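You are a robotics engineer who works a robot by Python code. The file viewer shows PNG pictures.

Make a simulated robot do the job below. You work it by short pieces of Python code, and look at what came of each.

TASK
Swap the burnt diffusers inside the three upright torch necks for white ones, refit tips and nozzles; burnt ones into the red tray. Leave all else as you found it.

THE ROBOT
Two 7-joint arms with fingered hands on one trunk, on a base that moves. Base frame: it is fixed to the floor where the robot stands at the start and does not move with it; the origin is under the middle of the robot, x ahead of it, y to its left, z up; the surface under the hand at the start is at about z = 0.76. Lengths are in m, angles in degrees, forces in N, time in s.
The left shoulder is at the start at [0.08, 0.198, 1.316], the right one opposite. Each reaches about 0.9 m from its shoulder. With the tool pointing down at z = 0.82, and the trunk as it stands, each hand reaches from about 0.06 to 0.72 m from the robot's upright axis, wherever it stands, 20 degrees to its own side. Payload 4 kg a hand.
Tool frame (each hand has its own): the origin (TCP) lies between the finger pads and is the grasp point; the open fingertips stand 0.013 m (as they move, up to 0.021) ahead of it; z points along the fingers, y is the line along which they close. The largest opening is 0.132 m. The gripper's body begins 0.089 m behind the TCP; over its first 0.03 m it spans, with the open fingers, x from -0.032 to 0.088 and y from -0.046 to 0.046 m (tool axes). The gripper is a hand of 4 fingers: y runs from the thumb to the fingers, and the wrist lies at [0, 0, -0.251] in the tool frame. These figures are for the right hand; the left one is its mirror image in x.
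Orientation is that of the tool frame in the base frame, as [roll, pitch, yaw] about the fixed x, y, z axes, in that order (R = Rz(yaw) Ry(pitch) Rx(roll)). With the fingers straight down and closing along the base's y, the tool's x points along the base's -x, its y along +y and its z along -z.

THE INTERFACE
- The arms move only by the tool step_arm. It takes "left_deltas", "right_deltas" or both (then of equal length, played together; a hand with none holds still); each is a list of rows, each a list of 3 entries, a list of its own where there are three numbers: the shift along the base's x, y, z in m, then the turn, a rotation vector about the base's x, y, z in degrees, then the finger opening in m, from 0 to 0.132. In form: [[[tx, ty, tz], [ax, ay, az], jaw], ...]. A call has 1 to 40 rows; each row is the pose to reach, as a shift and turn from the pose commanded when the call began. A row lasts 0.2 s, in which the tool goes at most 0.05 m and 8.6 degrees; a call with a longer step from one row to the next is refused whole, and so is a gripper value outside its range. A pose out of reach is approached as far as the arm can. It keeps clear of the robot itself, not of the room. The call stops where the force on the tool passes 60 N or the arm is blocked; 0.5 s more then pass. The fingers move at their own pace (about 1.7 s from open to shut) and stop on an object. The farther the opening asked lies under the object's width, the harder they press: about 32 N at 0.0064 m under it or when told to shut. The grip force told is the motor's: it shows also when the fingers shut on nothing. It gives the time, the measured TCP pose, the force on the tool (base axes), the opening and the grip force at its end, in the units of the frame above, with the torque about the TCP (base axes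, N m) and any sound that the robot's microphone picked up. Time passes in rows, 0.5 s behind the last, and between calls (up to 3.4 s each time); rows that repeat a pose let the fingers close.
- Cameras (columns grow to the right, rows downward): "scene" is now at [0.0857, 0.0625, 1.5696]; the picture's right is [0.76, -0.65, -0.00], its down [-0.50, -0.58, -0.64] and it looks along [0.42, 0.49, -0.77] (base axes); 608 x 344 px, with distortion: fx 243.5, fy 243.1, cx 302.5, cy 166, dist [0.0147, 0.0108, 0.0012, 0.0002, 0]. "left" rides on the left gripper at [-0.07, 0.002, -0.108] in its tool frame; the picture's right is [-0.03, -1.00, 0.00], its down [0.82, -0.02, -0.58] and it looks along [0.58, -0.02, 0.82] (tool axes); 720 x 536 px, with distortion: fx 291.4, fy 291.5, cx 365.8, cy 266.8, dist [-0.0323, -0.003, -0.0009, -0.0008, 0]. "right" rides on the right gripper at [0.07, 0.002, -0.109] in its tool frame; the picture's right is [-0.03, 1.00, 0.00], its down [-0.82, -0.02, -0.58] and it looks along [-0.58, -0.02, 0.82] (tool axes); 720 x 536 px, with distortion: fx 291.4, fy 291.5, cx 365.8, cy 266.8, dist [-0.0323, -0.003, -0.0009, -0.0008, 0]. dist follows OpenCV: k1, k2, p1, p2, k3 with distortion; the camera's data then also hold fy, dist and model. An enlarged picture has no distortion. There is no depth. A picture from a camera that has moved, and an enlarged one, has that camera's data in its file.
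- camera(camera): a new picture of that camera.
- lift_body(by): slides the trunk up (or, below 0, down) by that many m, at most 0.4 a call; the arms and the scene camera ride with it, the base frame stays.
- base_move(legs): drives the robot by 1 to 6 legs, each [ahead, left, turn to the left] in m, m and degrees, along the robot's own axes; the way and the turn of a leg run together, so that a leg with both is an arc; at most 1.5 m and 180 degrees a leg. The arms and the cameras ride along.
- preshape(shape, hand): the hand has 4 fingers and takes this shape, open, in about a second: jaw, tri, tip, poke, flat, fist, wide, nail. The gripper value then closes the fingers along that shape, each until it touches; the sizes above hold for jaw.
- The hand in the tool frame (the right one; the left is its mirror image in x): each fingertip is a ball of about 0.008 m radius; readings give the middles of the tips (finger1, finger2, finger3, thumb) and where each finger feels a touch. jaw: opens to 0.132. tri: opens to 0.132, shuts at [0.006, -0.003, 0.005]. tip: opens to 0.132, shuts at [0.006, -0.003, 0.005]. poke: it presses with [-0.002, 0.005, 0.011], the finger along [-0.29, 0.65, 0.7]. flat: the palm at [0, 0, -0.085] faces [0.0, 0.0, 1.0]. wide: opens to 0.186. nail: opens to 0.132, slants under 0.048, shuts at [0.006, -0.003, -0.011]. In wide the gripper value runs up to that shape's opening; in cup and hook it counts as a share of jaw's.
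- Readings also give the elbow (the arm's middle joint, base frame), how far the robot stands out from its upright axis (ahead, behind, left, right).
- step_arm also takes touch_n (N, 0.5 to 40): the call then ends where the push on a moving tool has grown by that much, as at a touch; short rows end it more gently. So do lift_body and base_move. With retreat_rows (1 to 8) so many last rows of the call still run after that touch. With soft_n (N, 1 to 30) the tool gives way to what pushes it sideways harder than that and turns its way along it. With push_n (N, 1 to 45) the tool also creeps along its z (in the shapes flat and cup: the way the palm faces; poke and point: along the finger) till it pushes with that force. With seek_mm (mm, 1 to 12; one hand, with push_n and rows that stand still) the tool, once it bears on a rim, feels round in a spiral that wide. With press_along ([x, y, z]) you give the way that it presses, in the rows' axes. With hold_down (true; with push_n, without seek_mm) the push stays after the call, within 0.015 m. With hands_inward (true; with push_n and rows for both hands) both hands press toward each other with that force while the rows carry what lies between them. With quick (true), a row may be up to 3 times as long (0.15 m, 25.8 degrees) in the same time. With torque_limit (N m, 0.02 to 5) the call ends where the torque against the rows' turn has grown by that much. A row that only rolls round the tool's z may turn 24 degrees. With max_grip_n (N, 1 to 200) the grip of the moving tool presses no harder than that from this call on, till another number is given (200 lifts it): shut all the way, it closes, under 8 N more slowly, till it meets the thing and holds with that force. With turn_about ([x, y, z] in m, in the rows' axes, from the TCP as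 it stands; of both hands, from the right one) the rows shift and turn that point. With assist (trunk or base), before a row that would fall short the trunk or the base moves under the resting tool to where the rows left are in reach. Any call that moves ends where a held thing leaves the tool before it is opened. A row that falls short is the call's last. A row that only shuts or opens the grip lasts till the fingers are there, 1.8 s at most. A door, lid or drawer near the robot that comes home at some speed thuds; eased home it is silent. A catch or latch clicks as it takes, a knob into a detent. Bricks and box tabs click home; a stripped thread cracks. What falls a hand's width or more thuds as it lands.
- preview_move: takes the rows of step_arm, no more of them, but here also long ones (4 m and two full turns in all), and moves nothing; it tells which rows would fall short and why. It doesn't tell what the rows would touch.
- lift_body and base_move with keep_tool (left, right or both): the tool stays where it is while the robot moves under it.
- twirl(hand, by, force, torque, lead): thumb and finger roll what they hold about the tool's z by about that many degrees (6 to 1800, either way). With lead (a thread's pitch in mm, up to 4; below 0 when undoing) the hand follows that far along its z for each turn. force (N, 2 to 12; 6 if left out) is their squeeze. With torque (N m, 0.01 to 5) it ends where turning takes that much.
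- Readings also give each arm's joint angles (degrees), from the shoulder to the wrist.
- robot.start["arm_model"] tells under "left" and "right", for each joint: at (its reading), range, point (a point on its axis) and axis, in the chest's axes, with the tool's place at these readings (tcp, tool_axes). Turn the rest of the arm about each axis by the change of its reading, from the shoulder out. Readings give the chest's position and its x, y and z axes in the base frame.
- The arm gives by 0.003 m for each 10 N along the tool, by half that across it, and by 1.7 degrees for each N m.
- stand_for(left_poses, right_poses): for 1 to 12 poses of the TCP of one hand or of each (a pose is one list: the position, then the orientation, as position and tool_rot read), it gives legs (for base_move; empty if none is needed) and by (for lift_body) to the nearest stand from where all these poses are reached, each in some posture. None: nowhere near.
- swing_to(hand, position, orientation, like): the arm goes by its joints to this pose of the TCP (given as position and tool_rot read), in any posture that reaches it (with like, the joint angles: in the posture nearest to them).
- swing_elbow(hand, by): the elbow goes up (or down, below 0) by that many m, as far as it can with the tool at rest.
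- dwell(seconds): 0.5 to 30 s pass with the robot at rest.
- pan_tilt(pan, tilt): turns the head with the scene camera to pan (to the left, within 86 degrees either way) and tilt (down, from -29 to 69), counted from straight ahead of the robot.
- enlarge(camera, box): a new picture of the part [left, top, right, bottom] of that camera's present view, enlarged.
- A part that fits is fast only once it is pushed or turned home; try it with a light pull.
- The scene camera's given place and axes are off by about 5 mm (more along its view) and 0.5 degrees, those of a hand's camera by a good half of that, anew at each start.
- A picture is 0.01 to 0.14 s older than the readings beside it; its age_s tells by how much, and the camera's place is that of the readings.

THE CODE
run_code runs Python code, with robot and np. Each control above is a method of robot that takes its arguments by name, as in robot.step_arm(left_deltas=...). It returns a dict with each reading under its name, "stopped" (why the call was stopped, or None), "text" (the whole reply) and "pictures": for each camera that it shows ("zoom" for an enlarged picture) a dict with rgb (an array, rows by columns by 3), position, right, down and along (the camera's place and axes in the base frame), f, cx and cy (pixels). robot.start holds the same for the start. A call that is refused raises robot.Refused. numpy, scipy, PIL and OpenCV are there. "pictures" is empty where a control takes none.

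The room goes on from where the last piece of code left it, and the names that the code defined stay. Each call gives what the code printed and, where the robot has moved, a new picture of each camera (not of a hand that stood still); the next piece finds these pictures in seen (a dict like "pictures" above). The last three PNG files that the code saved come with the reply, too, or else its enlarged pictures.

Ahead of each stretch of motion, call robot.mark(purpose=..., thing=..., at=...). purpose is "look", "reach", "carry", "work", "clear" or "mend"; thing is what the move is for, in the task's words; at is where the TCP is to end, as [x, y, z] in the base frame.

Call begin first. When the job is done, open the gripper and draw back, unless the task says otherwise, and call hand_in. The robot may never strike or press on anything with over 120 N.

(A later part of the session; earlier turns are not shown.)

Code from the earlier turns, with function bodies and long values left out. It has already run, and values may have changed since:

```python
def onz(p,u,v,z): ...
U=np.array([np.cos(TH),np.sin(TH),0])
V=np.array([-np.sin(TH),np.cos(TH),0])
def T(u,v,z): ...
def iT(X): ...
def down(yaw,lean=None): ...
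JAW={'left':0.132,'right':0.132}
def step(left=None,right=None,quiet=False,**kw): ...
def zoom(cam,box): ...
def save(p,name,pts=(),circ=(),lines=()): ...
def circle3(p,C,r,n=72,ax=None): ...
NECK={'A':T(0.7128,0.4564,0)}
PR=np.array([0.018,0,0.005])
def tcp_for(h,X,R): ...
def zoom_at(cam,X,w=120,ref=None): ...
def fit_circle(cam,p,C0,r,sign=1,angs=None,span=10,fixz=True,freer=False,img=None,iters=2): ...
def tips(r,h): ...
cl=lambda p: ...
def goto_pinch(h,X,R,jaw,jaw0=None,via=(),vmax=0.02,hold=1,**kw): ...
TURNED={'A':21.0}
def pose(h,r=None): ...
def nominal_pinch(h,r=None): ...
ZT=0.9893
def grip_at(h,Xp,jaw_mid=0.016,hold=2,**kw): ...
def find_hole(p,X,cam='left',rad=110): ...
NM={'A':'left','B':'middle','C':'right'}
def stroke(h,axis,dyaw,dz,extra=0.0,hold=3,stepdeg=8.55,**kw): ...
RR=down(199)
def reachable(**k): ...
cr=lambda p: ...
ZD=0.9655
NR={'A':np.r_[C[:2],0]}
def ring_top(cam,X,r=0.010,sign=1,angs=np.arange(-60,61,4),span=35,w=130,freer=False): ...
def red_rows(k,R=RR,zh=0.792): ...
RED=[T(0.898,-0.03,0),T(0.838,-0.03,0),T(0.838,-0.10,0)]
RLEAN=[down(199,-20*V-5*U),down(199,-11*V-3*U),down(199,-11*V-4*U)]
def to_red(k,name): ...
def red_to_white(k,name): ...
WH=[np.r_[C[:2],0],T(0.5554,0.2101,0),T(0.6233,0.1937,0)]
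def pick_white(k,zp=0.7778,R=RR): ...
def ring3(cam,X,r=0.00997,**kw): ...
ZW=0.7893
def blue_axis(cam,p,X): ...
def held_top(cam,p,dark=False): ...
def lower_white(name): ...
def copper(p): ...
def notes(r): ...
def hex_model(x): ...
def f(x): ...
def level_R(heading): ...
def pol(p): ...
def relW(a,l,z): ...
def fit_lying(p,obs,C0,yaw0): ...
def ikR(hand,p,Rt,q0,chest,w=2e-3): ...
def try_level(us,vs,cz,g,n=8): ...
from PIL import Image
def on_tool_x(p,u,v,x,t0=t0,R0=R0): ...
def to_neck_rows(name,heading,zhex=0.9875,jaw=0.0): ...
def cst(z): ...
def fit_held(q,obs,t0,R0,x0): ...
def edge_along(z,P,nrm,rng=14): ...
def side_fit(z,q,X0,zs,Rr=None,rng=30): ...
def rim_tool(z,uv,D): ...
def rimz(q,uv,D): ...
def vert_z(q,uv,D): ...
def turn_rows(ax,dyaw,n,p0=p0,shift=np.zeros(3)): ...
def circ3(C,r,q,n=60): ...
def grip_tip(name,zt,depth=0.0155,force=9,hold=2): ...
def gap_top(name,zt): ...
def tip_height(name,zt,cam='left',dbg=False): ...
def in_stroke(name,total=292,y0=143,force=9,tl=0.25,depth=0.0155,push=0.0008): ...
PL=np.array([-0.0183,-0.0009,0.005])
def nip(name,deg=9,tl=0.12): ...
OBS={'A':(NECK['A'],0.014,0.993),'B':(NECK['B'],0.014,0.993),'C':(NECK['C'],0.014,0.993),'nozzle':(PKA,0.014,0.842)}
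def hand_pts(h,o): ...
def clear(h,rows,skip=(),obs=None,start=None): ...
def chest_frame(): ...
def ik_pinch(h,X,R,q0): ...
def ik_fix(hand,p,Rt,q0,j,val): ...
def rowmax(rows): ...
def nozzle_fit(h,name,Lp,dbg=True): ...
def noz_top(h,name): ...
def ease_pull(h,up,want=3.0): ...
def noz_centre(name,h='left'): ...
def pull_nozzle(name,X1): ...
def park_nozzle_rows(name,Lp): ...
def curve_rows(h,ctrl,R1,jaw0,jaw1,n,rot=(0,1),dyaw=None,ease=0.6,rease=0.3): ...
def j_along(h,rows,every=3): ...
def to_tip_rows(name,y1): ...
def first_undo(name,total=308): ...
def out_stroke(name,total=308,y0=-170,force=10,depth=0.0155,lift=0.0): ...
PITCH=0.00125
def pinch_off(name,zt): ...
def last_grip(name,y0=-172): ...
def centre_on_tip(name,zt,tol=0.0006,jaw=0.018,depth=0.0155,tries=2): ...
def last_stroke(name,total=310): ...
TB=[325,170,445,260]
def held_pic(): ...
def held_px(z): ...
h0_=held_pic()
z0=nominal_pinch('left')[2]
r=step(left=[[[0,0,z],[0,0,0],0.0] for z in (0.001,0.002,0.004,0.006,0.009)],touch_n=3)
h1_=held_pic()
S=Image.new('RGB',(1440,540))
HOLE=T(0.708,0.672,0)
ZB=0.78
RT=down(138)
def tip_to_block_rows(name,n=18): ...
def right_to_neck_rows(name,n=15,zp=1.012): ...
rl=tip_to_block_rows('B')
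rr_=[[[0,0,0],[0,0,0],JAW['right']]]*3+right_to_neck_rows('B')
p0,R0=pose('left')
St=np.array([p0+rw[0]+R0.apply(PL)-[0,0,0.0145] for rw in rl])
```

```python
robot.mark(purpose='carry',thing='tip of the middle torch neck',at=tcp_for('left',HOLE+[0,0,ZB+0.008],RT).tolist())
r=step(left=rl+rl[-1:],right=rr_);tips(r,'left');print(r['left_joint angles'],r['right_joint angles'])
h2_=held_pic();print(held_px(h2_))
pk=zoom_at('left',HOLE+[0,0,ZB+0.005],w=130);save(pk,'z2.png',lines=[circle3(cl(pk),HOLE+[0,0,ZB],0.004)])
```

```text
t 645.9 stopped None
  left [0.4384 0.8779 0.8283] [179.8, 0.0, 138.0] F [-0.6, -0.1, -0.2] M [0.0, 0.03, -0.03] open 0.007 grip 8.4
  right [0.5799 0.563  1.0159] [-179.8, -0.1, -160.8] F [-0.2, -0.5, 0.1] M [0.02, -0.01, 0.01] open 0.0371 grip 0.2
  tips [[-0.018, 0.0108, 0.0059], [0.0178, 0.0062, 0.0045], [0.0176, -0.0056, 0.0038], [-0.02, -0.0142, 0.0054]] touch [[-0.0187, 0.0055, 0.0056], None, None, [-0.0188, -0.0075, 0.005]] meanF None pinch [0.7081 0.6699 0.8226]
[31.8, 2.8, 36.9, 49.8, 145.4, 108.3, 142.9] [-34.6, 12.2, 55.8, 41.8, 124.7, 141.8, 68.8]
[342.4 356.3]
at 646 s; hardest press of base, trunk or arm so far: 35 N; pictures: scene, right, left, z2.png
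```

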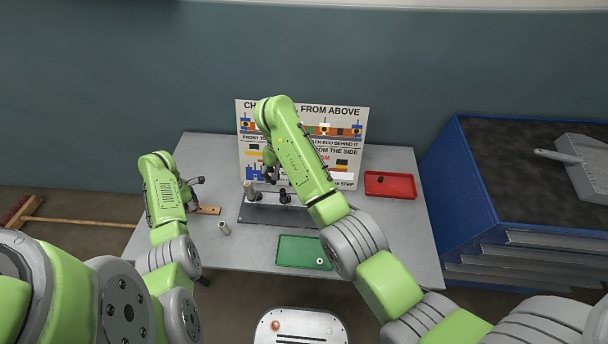

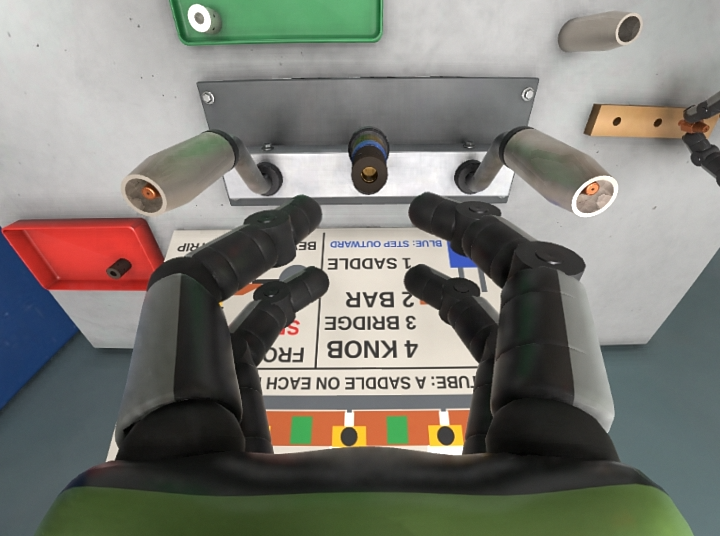

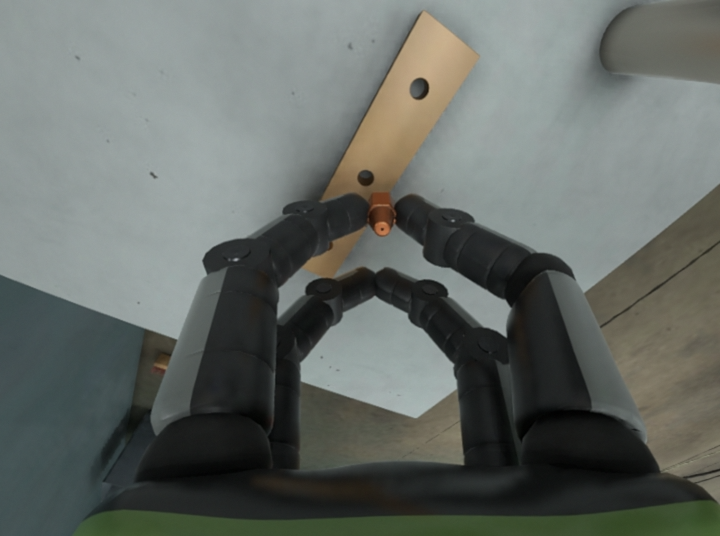

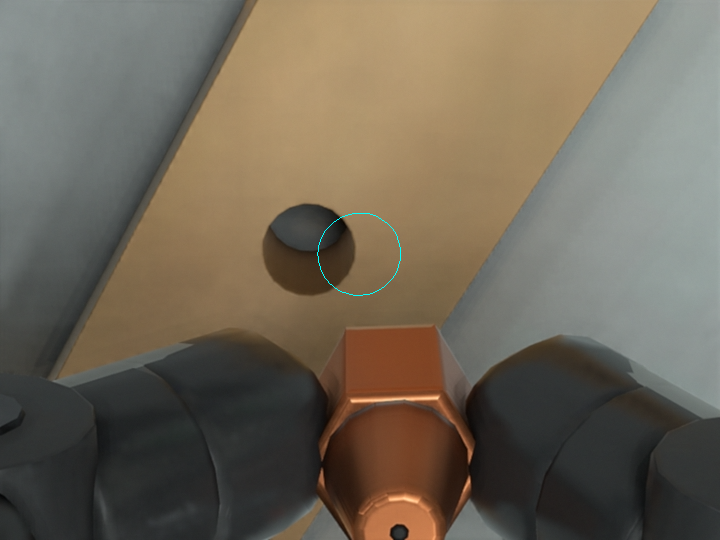

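```python
def reach_burnt(name):
    C,rr,res,p=ring_top('right',NR[name]+[0,0,ZD],r=0.0044,sign=-1,angs=np.arange(0,360,8),span=40,freer=True);print('hole',iT(C),rr,res)
    B,rs=blue_axis('right',p,NR[name]);print('blue',iT(B),rs)
    return C,B,p
C,B,p=reach_burnt('B')
```

```text
hole [0.7139 0.3432 0.9655] 0.004122216626421519 0.05516789510794616
blue [0.7196 0.3433 0.9415] [0.0103 0.0069]
at 646 s; hardest press of base, trunk or arm so far: 35 N; pictures: ring.png, blue.png
```

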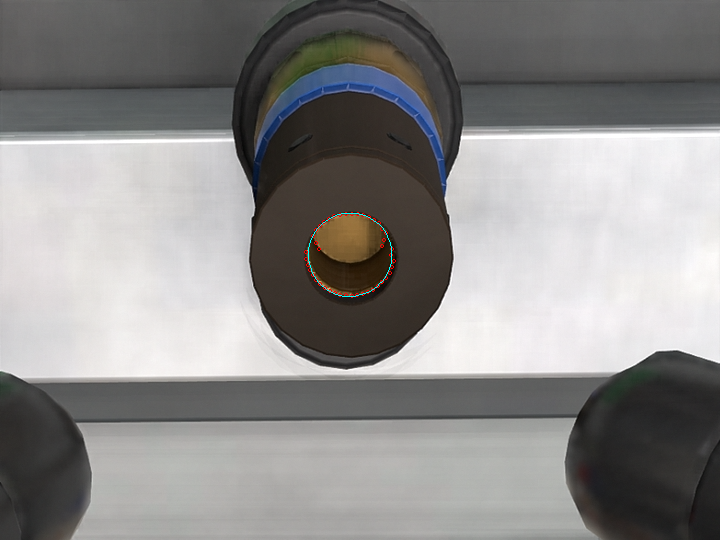

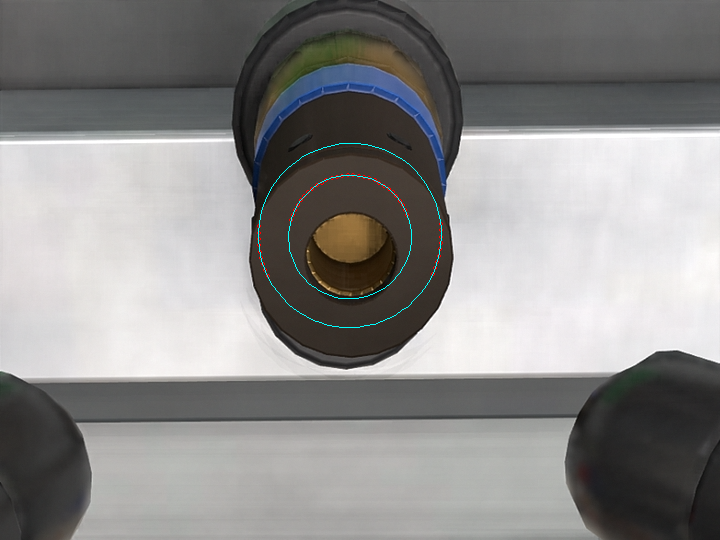

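```python
NR['B']=np.r_[(2*C[:2]+NR['B'][:2])/3,0]
def around_burnt(name):
    robot.mark(purpose='reach',thing='burnt diffuser of the '+NM[name]+' torch neck',at=tcp_for('right',NR[name]+[0,0,0.956],RR).tolist())
    r=step(right=goto_pinch('right',NR[name]+[0,0,0.956],RR,0.034,JAW['right'],vmax=0.014));tips(r,'right')
    C,rr,res,p=ring_top('right',NR[name]+[0,0,ZD],sign=1,angs=np.arange(-75,76,5),span=35);print(iT(C),rr,res,iT(nominal_pinch('right')))
    return C
C=around_burnt('B');print(held_px(held_pic()))
```

```text
t 647.5 stopped None
  right [0.5802 0.566  0.9605] [-179.8, 0.3, -161.2] F [-0.3, -0.1, 0.5] M [0.02, 0.06, -0.02] open 0.0342 grip 0.0
  tips [[0.0184, 0.0253, 0.0049], [-0.0189, 0.0247, 0.0046], [-0.0181, -0.0252, 0.0051], [0.0182, -0.0249, 0.0052]] touch None meanF None pinch [0.7146 0.3465 0.9554]
[0.7152 0.3443 0.9655] 0.01 0.01825467068257078 [0.7163 0.3446 0.9563]
[342.4 356.3]
at 648 s; hardest press of base, trunk or arm so far: 35 N; pictures: scene, right, ring.png
```

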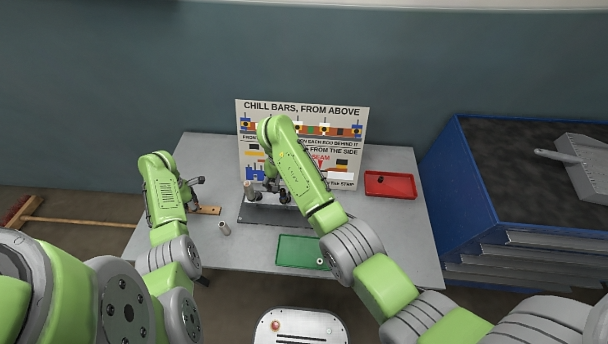

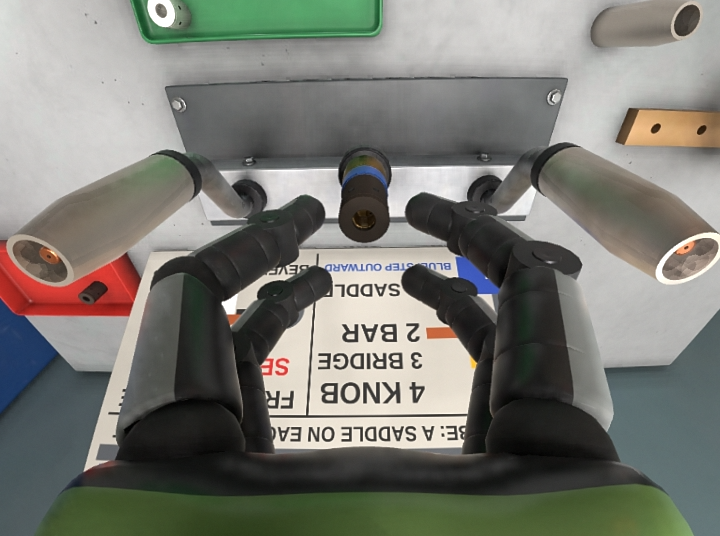

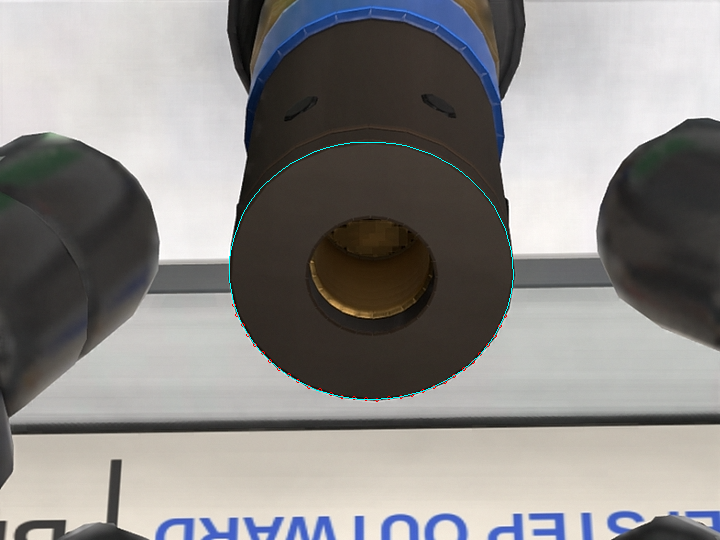

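```python
def lift_burnt(name,C):
    r=grip_at('right',np.r_[C[:2],0.956],jaw_mid=0.026,hold=4,max_grip_n=10)
    robot.mark(purpose='carry',thing='burnt diffuser of the '+NM[name]+' torch neck',at=(pose('right')[0]+[0,0,0.036]).tolist())
    r=step(right=[[[0,0,z],[0,0,0],0.0] for z in (0.002,0.006,0.011,0.016,0.021,0.026,0.031,0.036)],touch_n=8);tips(r,'right')
    p=zoom_at('right',NR[name]+[0,0,0.975],w=130);save(p,'z2.png');return r
r=lift_burnt('B',C);print(held_px(held_pic()))
print(iT(RED[1]),RLEAN[1].as_euler('xyz',degrees=True))
rows=red_rows(1,RLEAN[1],0.792);print(clear('right',[[a,b,0.02] for a,b,c in rows],skip=('B',)),reachable(right_deltas=rows))
```

```text
shift [-1.0451 -0.3188 -0.3185]
t 650.0 stopped None
  right [0.5787 0.5657 0.9602] [-179.8, 0.3, -161.2] F [0.2, 0.1, 0.7] M [-0.01, 0.04, 0.0] open 0.0102 grip 9.5
  tips [[0.0183, 0.016, 0.005], [-0.0183, 0.0065, 0.0039], [-0.0176, -0.0039, 0.005], [0.0183, -0.0147, 0.0049]] touch [[0.0194, 0.0108, 0.005], None, None, [0.0197, -0.0095, 0.0051]] meanF [0.04, -0.09, 0.14] pinch [0.7131 0.3472 0.9552]
t 651.9 stopped None
  right [0.5779 0.5653 0.9953] [-179.9, 0.3, -161.2] F [0.1, 0.3, 0.0] M [0.02, -0.01, -0.03] open 0.0088 grip 4.9
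  tips [[0.0186, 0.0172, 0.005], [-0.0188, 0.0082, 0.0051], [-0.0176, -0.0039, 0.005], [0.0181, -0.0148, 0.0064]] touch [[0.0193, 0.0109, 0.0049], None, None, [0.0196, -0.0089, 0.0053]] meanF None pinch [0.7121 0.3476 0.9895]
[342.4 356.3]
[ 0.838 -0.03   0.   ] [-176.9626   10.9949 -160.7076]
{'A': (0.0561, 0), 'C': (0.03, 6), 'nozzle': (0.2391, 0), 'placard': (-0.0284, 19)} True
at 652 s; hardest press of base, trunk or arm so far: 35 N; pictures: scene, right, z2.png
```

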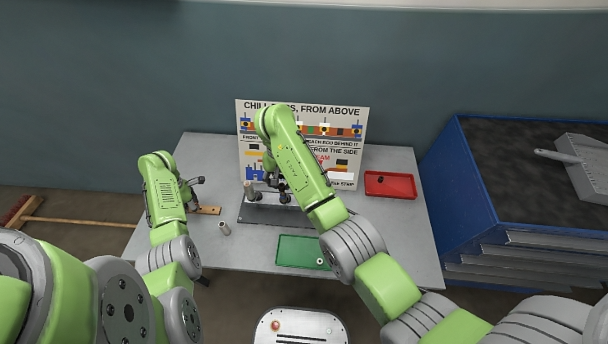

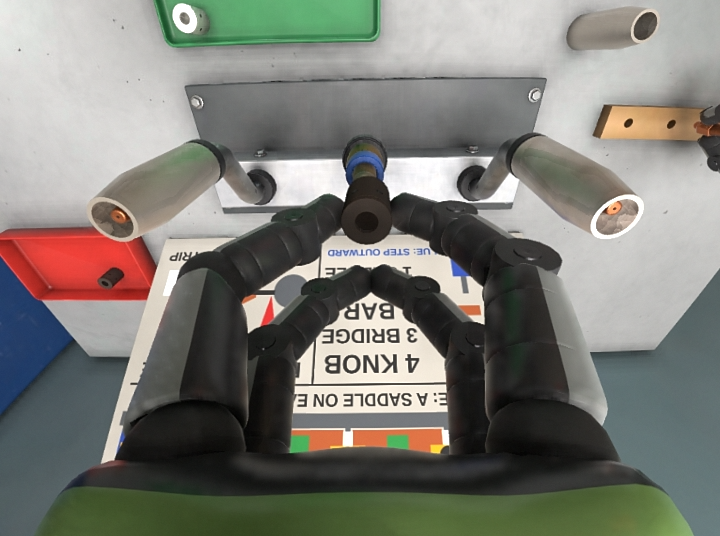

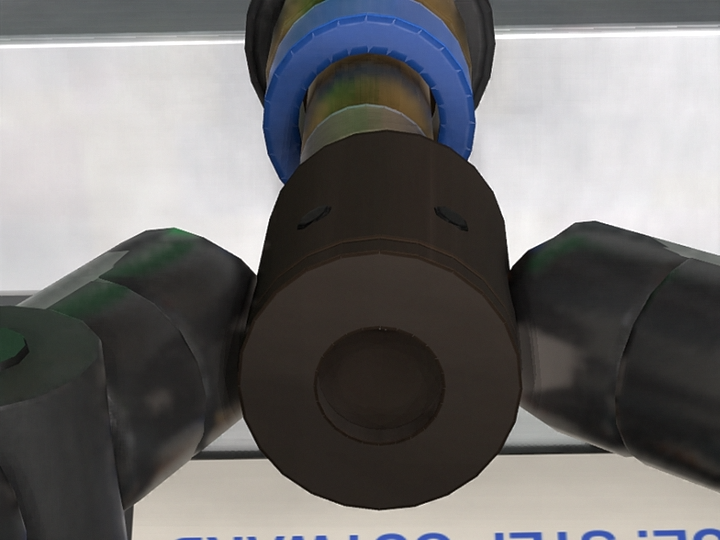

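```python
p=zoom_at('right',NR['B']+[0,0,0.985],w=130);H,rr,res=held_top('right',p,dark=True);t0,R0=pose('right');print('in hand',R0.inv().apply(H-t0),rr,res)
off=R0.inv().apply(H-t0)[0]-0.018
if abs(off)<0.0022:
    r=to_red(1,'B');print(iT(nominal_pinch('right')),held_px(held_pic()))
```

```text
in hand [ 0.0187  0.0006 -0.005 ] 0.004605700565354584 0.041178661078321216
t 656.4 stopped None
  right [0.8177 0.2519 0.8002] [-177.1, 10.5, -160.4] F [0.7, 0.4, 1.4] M [0.0, 0.03, 0.05] open 0.0081 grip 4.3
  tips [[0.0177, 0.0153, 0.0051], [-0.0181, 0.0075, 0.0051], [-0.0176, -0.0039, 0.005], [0.0183, -0.0137, 0.0058]] touch [[0.0199, 0.0098, 0.0024], None, None, [0.0195, -0.0091, 0.0025]] meanF None pinch [ 0.8385 -0.0277  0.7915]
t 659.2 stopped stopped in row 10 (right hand): the force on the tool changed by as much as was asked; the commanded pose now lies on the row's line, as far along as the tool got
  right [0.8164 0.2512 0.7816] [-177.1, 10.9, -160.5] F [0.1, -1.0, 0.9] M [-0.02, 0.01, 0.02] open 0.0089 grip 5.4
  tips [[0.0178, 0.014, 0.0036], [-0.0181, 0.0075, 0.0051], [-0.0176, -0.0039, 0.005], [0.0183, -0.0137, 0.0058]] touch [[0.0193, 0.0084, 0.0025], None, None, [0.0191, -0.0083, 0.0025]] meanF None pinch [ 0.8369 -0.0285  0.7736]
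[ 0.8387 -0.0285  0.7741] [342.3 356.3]
at 659 s; hardest press of base, trunk or arm so far: 35 N; pictures: scene, right, 1447_zoom.png, 1455_zoom.png
```

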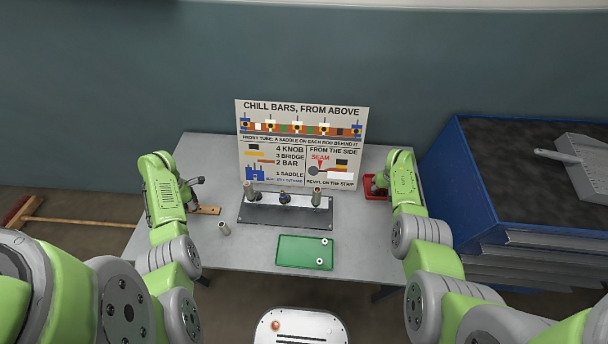

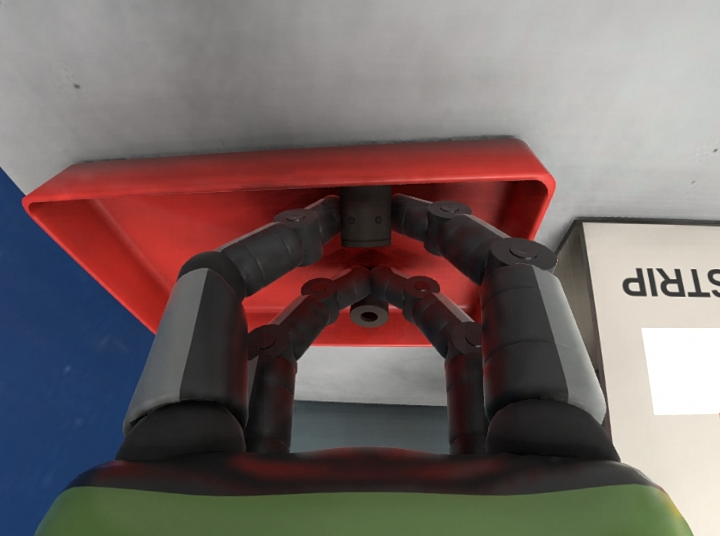

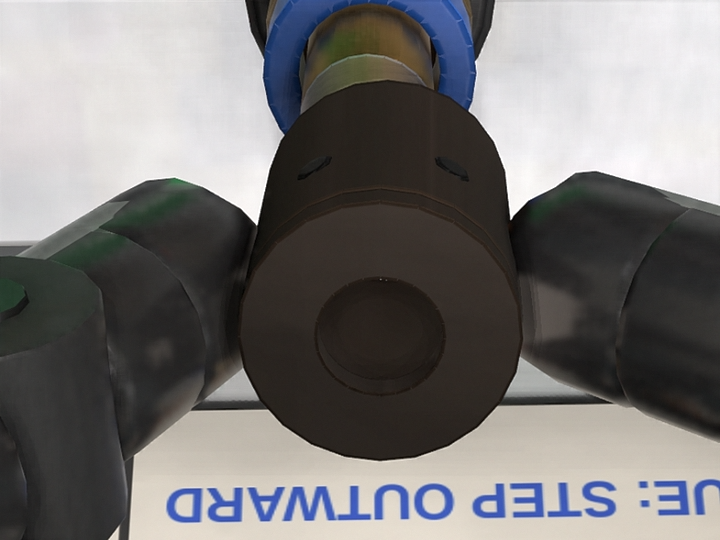

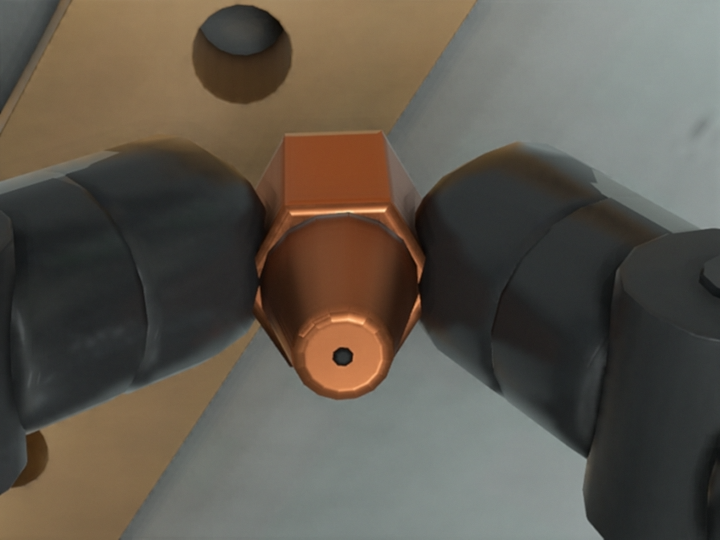

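```python
pr_=seen['right'];q=cr(pr_)
for z in (0.775,0.78,0.785,0.79):
    print(z,[np.round(iT(onz(q,u,v,z))[:2],4).tolist() for u,v in ((25,203),(365,182),(556,180))])
print([np.round(iT(onz(q,u,v,0.76))[:2],4).tolist() for u,v in ((75,163),(365,146),(520,138))])
z=zoom('right',[270,130,470,280]);save(z,'z2.png')
```

```text
0.775 [[0.8323, -0.1812], [0.8238, -0.0281], [0.8225, 0.0425]]
0.78 [[0.8289, -0.1732], [0.8209, -0.0278], [0.8196, 0.0392]]
0.785 [[0.8256, -0.1651], [0.8181, -0.0275], [0.8168, 0.036]]
0.79 [[0.8223, -0.1571], [0.8152, -0.0271], [0.814, 0.0327]]
[[0.8216, -0.1587], [0.8166, -0.0286], [0.8133, 0.031]]
at 659 s; hardest press of base, trunk or arm so far: 35 N; pictures: z2.png
```

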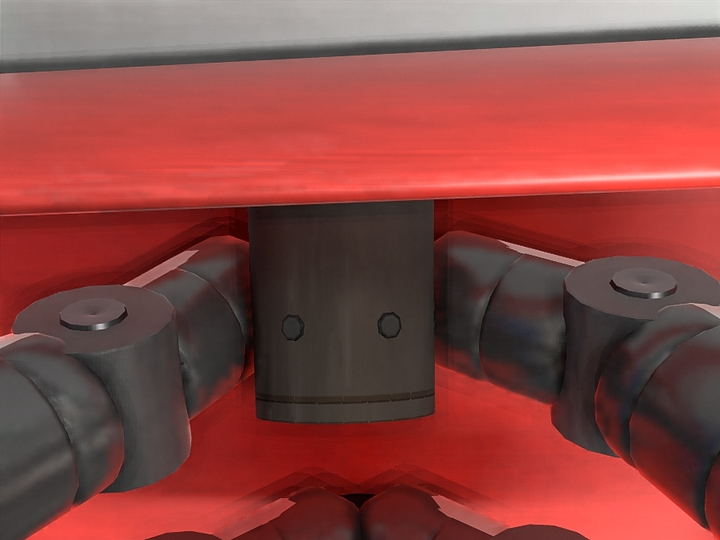

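```python
r=red_to_white(1,'B');print(r['right_joint angles'],held_px(held_pic()))
C,rr,res,p=ring_top('right',WH[1]+[0,0,ZW],sign=-1,angs=np.arange(-100,101,5),span=45,freer=True);print(iT(C),rr,res)
```

```text
t 660.9 stopped None
  right [0.8173 0.2517 0.7834] [-177.2, 10.8, -160.6] F [0.2, -1.7, 2.9] M [0.04, 0.06, 0.01] open 0.0355 grip 0.2
  tips [[0.0176, 0.0309, 0.0051], [-0.0182, 0.0238, 0.005], [-0.0179, -0.0233, 0.0046], [0.0178, -0.024, 0.0043]] touch [[0.0226, 0.0315, 0.0135], None, None, None] meanF [0.07, -0.37, 1.37] pinch [ 0.8382 -0.025   0.7753]
t 664.6 stopped None
  right [0.4719 0.3855 0.817 ] [-179.9, 0.1, -161.3] F [0.4, 0.2, 0.1] M [0.01, 0.02, 0.01] open 0.0363 grip 0.2
  tips [[0.0183, 0.0267, 0.0053], [-0.0175, 0.025, 0.0047], [-0.0179, -0.0259, 0.0044], [0.0177, -0.0262, 0.0046]] touch None meanF None pinch [0.5537 0.2112 0.812 ]
[-30.9, -31.3, 47.0, 75.0, 144.3, 110.4, 85.3] [344.4 357. ]
[0.5541 0.2101 0.7893] 0.010109355456656309 0.029974092986191983
at 665 s; hardest press of base, trunk or arm so far: 35 N; pictures: scene, right, ring.png
```

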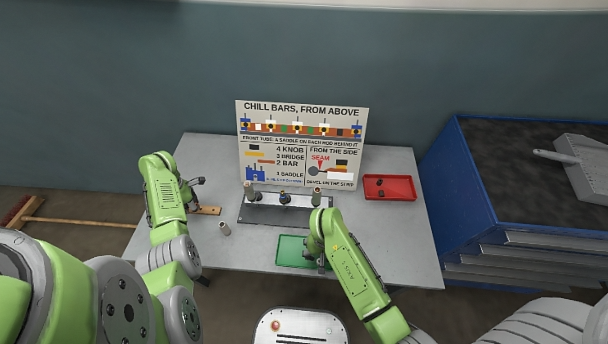

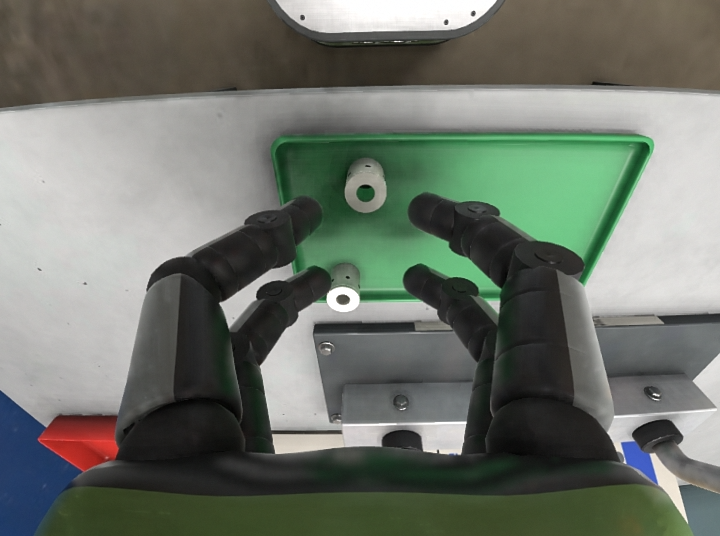

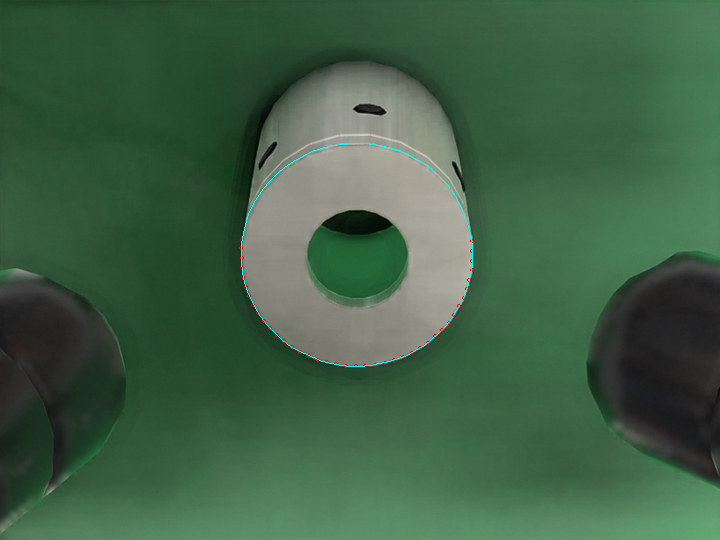

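```python
r=pick_white(1,zp=0.7785)
C,res,p=ring3('right',WH[1]+[0,0,ZW],sign=-1,angs=np.arange(-100,101,5),span=30);print('white top',iT(C),res,iT(nominal_pinch('right')))
```

```text
[0.5541 0.2101 0.7893] 0.01010877661797094 0.029095855807079532
t 666.3 stopped None
  right [0.4712 0.3857 0.7823] [-179.8, -0.2, -160.8] F [0.1, -0.3, -0.2] M [-0.02, 0.02, 0.03] open 0.0337 grip 0.1
[0.5549 0.2098 0.7893] 0.009985094838419148 0.024044625372037984 [0.5547 0.21   0.7774]
white top [0.5548 0.2098 0.7895] 0.02363312654883251 [0.5547 0.21   0.7774]
at 666 s; hardest press of base, trunk or arm so far: 35 N; pictures: scene, right, ring.png
```

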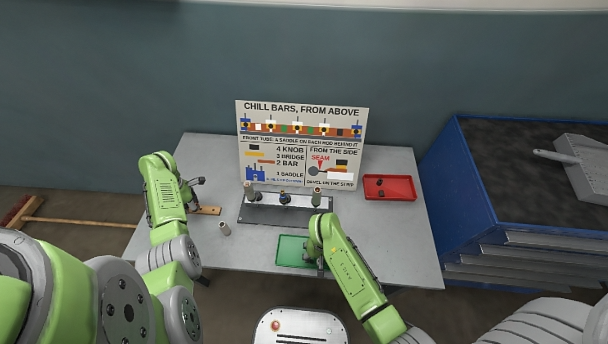

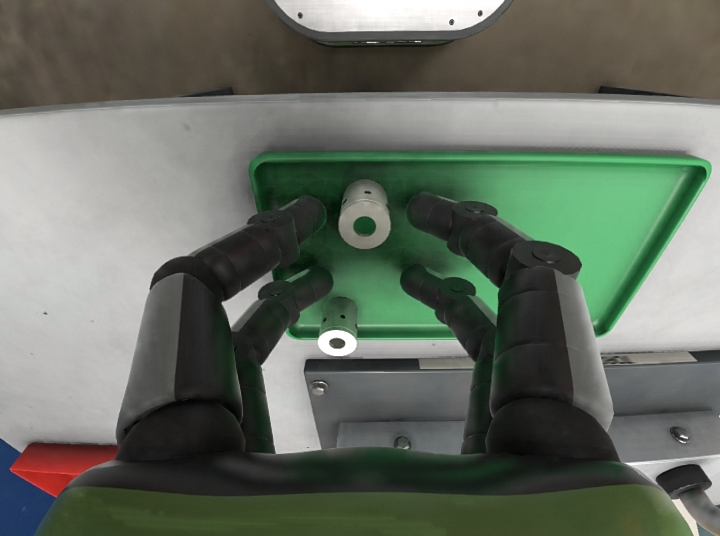

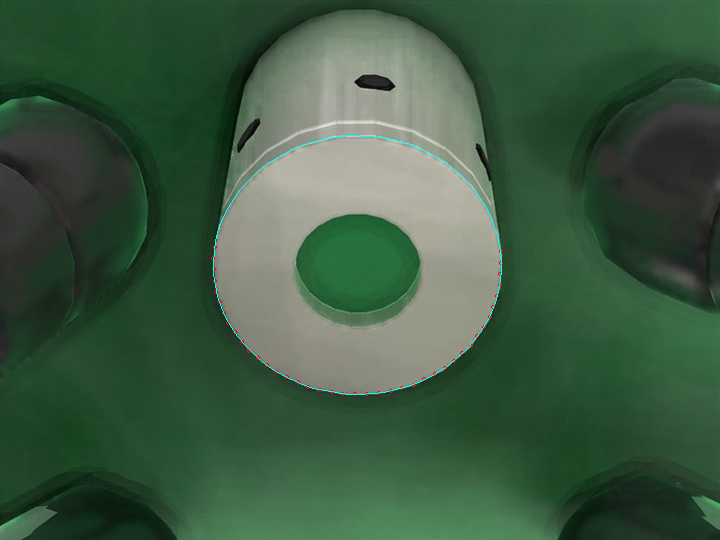

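```python
def grip_white(C,f=12):
    r=grip_at('right',C+T(-0.0004,0,-0.0098),jaw_mid=0.026,hold=5,max_grip_n=f)
    p=zoom_at('right',C,w=130);H,rr,res=held_top('right',p);t0,R0=pose('right');print('in hand',R0.inv().apply(H-t0),rr,res);save(p,'z1.png')
    return r
r=grip_white(C)
p0=pose('right')[0];hv=tcp_for('right',NR['B']+[0,0,0.9905],RR)
rows=curve_rows('right',[nominal_pinch('right')+[0,0,0.07],T(0.63,0.27,0.84),T(0.665,0.335,1.0),T(0.70,0.344,1.03),NR['B']+[0,0,1.02],NR['B']+[0,0,0.9905]],RR,0,0,15,ease=0.8)
print(rowmax(rows),clear('right',[[a,b,0.02] for a,b,c in rows]));J=j_along('right',rows);print(reachable(right_deltas=rows))
print(np.round([iT(p0+rw[0]+RR.apply(PR))-[0,0,0.0145] for rw in rows],3))
```

```text
shift [-0.3315 -0.164   2.3226]
t 669.2 stopped None
  right [0.4713 0.3866 0.7856] [-179.8, -0.2, -160.8] F [-0.2, 0.5, -0.8] M [-0.02, -0.02, 0.0] open 0.0095 grip 12.3
  tips [[0.0174, 0.0146, 0.0041], [-0.0181, 0.0051, 0.0054], [-0.0179, -0.0051, 0.0048], [0.0181, -0.0153, 0.0043]] touch [[0.0178, 0.0098, 0.0037], None, None, [0.0191, -0.0094, 0.0045]] meanF [-0.04, 0.17, 0.18] pinch [0.5537 0.2117 0.7815]
in hand [ 0.0176 -0.0001 -0.005 ] 0.0043614282634281245 0.023407098396840183
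(np.float64(0.0311), np.float64(0.02)) {'A': (0.0553, 14), 'B': (-0.0116, 10), 'C': (0.0042, 8), 'nozzle': (0.2294, 8), 'placard': (0.0855, 14)}
j min [-35. -28.  43.  41. 126. 105.  71.   0.] max [-31.  13.  60.  72. 147. 140.  87.   0.]
True
[[0.556 0.212 0.773]
 [0.559 0.214 0.786]
 [0.567 0.221 0.803]
 [0.578 0.231 0.82 ]
 [0.592 0.245 0.839]
 [0.607 0.259 0.859]
 [0.622 0.274 0.881]
 [0.637 0.289 0.904]
 [0.651 0.303 0.928]
 [0.665 0.315 0.95 ]
 [0.679 0.326 0.97 ]
 [0.692 0.335 0.987]
 [0.707 0.342 0.995]
 [0.714 0.344 0.984]
 [0.715 0.344 0.976]]
at 669 s; hardest press of base, trunk or arm so far: 35 N; pictures: scene, right, z1.png
```

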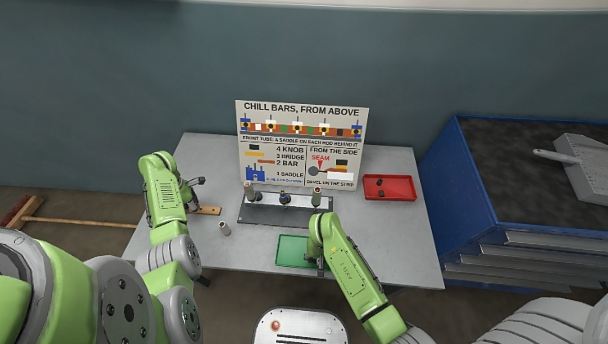

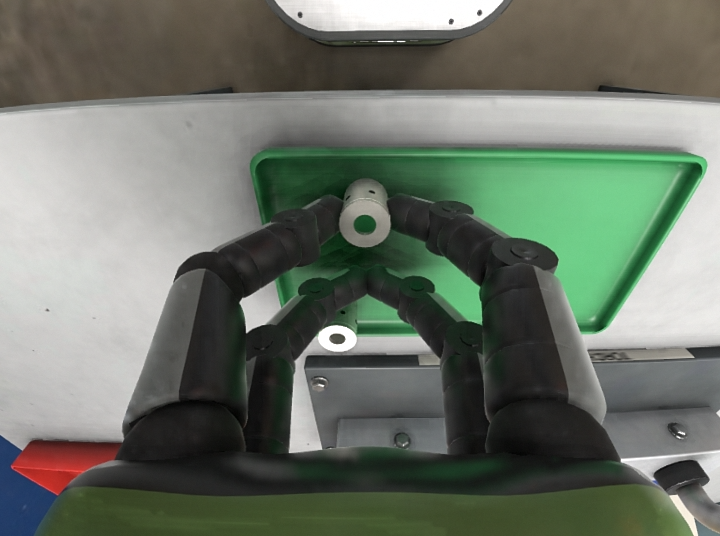

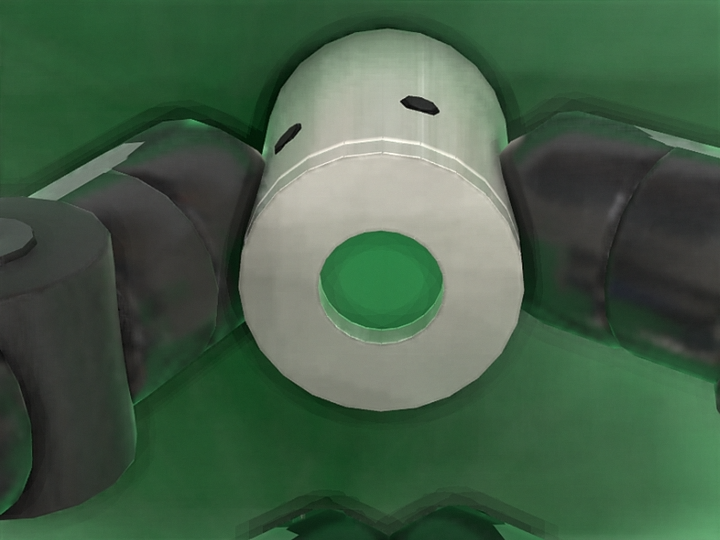

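```python
OBS['B']=(NECK['B'],0.011,0.9655)
def white_rows(name,n=16):
    v=iT(NR[name])[1];P0=nominal_pinch('right')
    return curve_rows('right',[P0+[0,0,0.07],T(0.60,(iT(P0)[1]+v)/2,0.85),T(0.61,v,1.0),T(0.665,v,1.04),NR[name]+[0,0,1.03],NR[name]+[0,0,0.9905]],RR,0,0,n,ease=0.8)
rows=white_rows('B');cc=clear('right',[[a,b,0.02] for a,b,c in rows]);print(rowmax(rows),cc);J=j_along('right',rows)
robot.mark(purpose='carry',thing='white diffuser',at=tcp_for('right',NR['B']+[0,0,0.956],RR).tolist())
if min(v[0] for v in cc.values())>0.008 and reachable(right_deltas=rows):
    r=step(right=rows+rows[-1:]);tips(r,'right');print(r['right_joint angles'],held_px(held_pic()))
    p_=zoom_at('right',NR['B']+[0,0,0.975],w=130)
    B,rs=blue_axis('right',p_,NR['B']);H,rr,res=held_top('right',p_);print(iT(B),rs,iT(H),rr,res)
```

```text
(np.float64(0.031), np.float64(0.02)) {'A': (0.0553, 15), 'B': (0.0175, 15), 'C': (0.0325, 8), 'nozzle': (0.228, 8), 'placard': (0.0855, 15)}
j min [-38. -28.  43.  40. 123. 105.  70.   0.] max [-31.  13.  65.  73. 147. 143.  87.   0.]
t 673.1 stopped None
  right [0.5785 0.5618 0.9945] [-179.8, -0.2, -160.8] F [-0.1, -0.4, -0.9] M [0.01, -0.04, -0.01] open 0.0094 grip 12.1
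  tips [[0.0174, 0.0146, 0.0041], [-0.0181, 0.0051, 0.0054], [-0.0179, -0.0051, 0.0048], [0.0181, -0.0153, 0.0043]] touch [[0.0174, 0.0084, 0.004], None, None, [0.0188, -0.0102, 0.0051]] meanF None pinch [0.7121 0.3424 0.9904]
[-34.8, 11.1, 53.8, 42.0, 128.9, 136.1, 73.1] [334.9 357. ]
[0.7132 0.3446 0.9415] [0.0106 0.0071] [0.7132 0.3421 0.999 ] 0.004376146687393255 0.03296252341917355
at 673 s; hardest press of base, trunk or arm so far: 35 N; pictures: scene, right, blue.png
```

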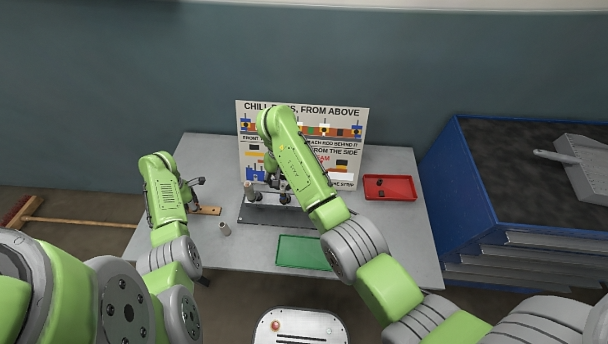

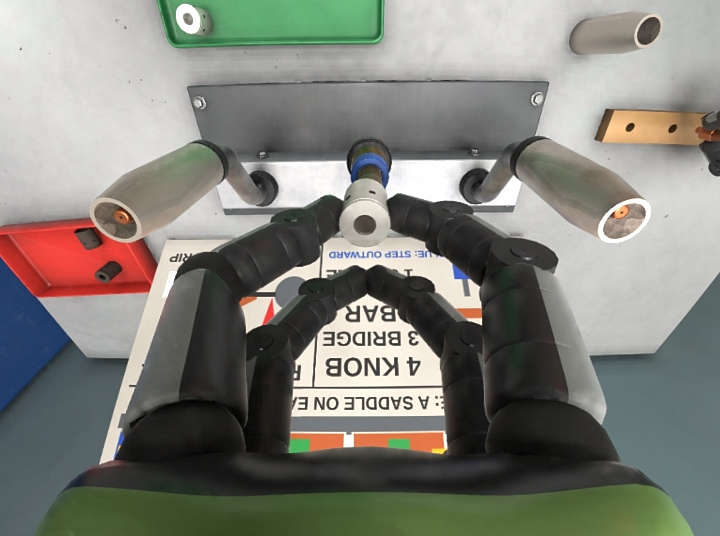

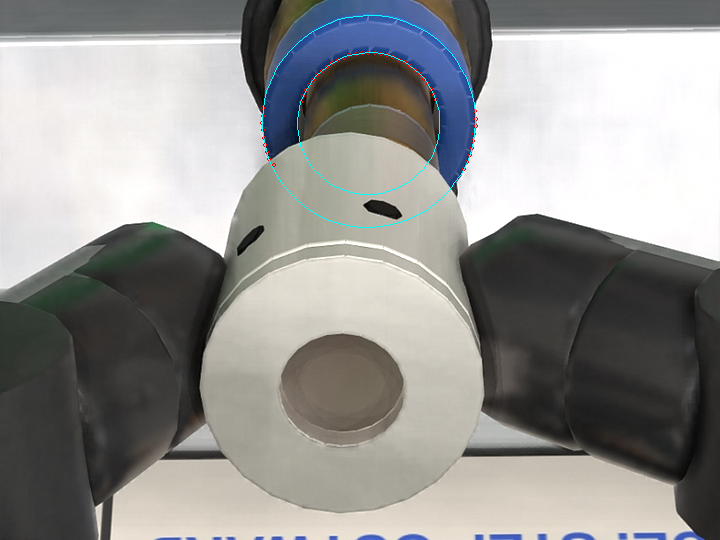

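```python
r=lower_white('B');print(iT(nominal_pinch('right')),held_px(held_pic()))
p=zoom_at('right',NR['B']+[0,0,0.955],w=130);save(p,'z1.png')
```

```text
offset [0.3432 2.8144 0.    ] top z 0.9990428873384279 [0.0106 0.0071] 0.032774492737113
t 675.0 stopped stopped in row 7 (right hand): the force on the tool changed by as much as was asked; the commanded pose now lies on the row's line, as far along as the tool got
  right [0.5774 0.5668 0.9834] [-179.8, -0.3, -160.8] F [-0.2, 0.0, 1.9] M [-0.01, 0.06, -0.04] open 0.0097 grip 12.2
  tips [[0.0174, 0.0146, 0.0041], [-0.0181, 0.0051, 0.0054], [-0.0179, -0.0051, 0.0048], [0.0189, -0.0146, 0.0053]] touch [[0.018, 0.0097, 0.0043], None, None, [0.0182, -0.0091, 0.0055]] meanF None pinch [0.7123 0.3479 0.9788]
went down 0.010403402590652977 of 0.03354288733842792
[0.7147 0.3462 0.9787] [336.9 357.4]
at 675 s; hardest press of base, trunk or arm so far: 35 N; pictures: scene, right, blue.png, z1.png
```

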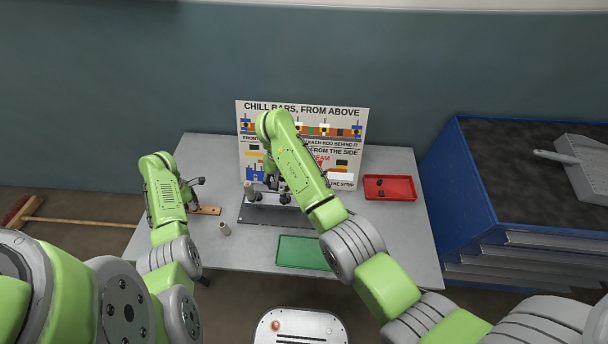

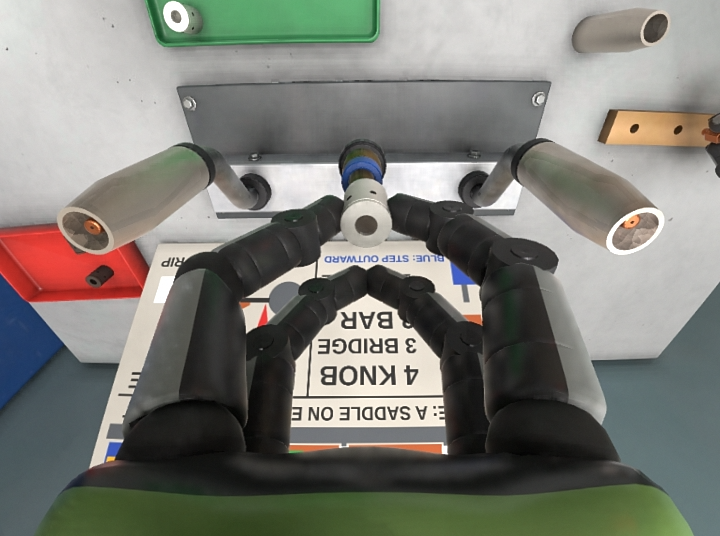

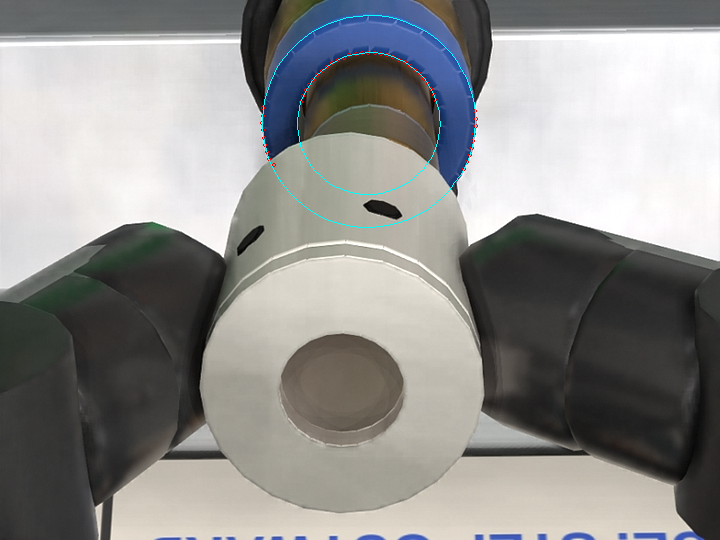

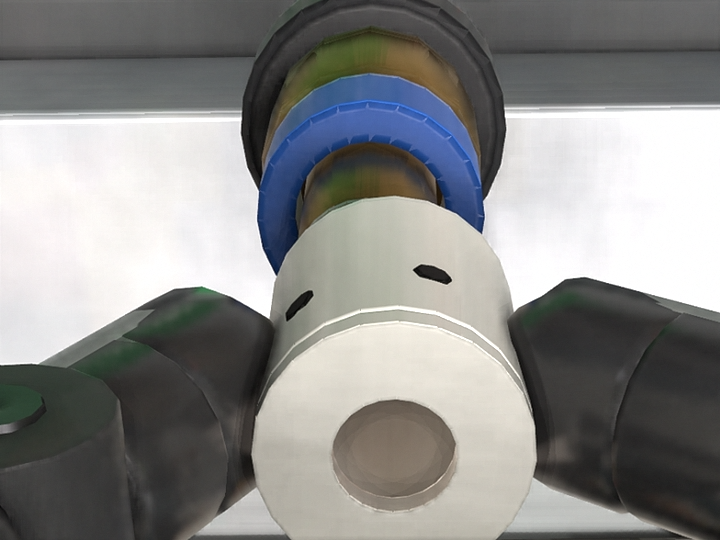

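```python
p_=zoom_at('right',NR['B']+[0,0,0.968],w=130)
B,rs=blue_axis('right',p_,NR['B']);H,rr,res=held_top('right',p_);print(iT(B),rs,iT(H),rr,res)
q=cr(p_);yaw=np.degrees(np.arctan2((H-q['position'])@V,(H-q['position'])@U))
Cb,rb,Eb,resb=fit_circle('right',p_,H-[0,0,0.024],0.00997,sign=-1,angs=yaw+np.arange(110,251,5),span=18,iters=3);print('bottom',iT(Cb),resb)
save(p_,'z1.png',pts=Eb,lines=[circle3(q,Cb,rb),circle3(q,H,rr),circle3(q,B,rs[0])])
```

```text
[0.7143 0.3443 0.9415] [0.0107 0.0071] [0.7153 0.3466 0.9887] 0.004392062874586063 0.022803336919823263
bottom [0.7147 0.3463 0.9647] 0.026269086424482793
at 675 s; hardest press of base, trunk or arm so far: 35 N; pictures: blue.png, z1.png
```

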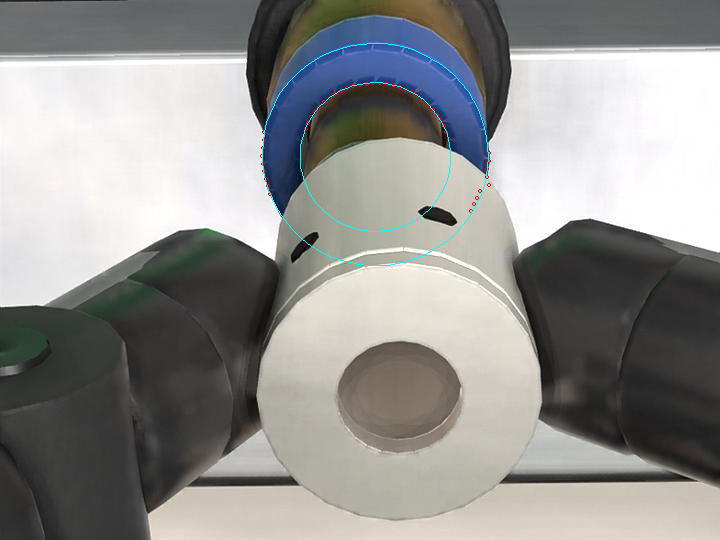

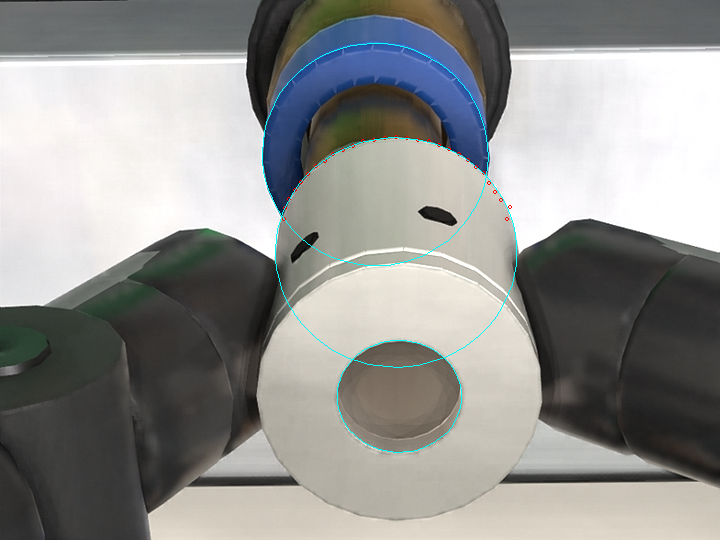

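```python
d=B-(Cb*0.6+H*0.4)+T(0.0002,0,0);d[2]=0;print(iT(d)*1000)
z0=pose('right')[0][2];drop=H[2]-ZD
rows=[[(d*0.5+[0,0,0.0012]).tolist(),[0,0,0],0.0],[(d+[0,0,0.0012]).tolist(),[0,0,0],0.0]]+[[(d-[0,0,z]).tolist(),[0,0,0],0.0] for z in np.r_[0,0.0015,0.003,np.arange(0.0055,drop+0.007,0.0025)]]
r=step(right=rows,touch_n=3.5);tips(r,'right');print('went down',z0-pose('right')[0][2],'of',drop,notes(r),held_px(held_pic()))
p=zoom_at('right',NR['B']+[0,0,0.955],w=130);save(p,'z1.png')
```

```text
[-0.4186 -2.1001  0.    ]
t 678.6 stopped stopped in row 15 (right hand): the force on the tool changed by as much as was asked; the commanded pose now lies on the row's line, as far along as the tool got
  right [0.5781 0.5639 0.9587] [-179.8, -0.2, -160.8] F [-0.1, -0.2, 1.2] M [-0.01, 0.02, 0.02] open 0.0096 grip 11.8
  tips [[0.0174, 0.0146, 0.0041], [-0.0181, 0.0051, 0.0054], [-0.0179, -0.0051, 0.0048], [0.0189, -0.0146, 0.0053]] touch [[0.0172, 0.0087, 0.004], None, None, [0.0186, -0.0091, 0.0054]] meanF None pinch [0.712  0.3449 0.9541]
went down 0.024975022848940487 of 0.023166678311910327 ["stopped in row 15 (right hand): the force on the tool changed by as much as was asked; the commanded pose now lies on the row's line, as far along as the tool got"] [338.1 357.6]
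at 679 s; hardest press of base, trunk or arm so far: 35 N; pictures: scene, right, z1.png
```

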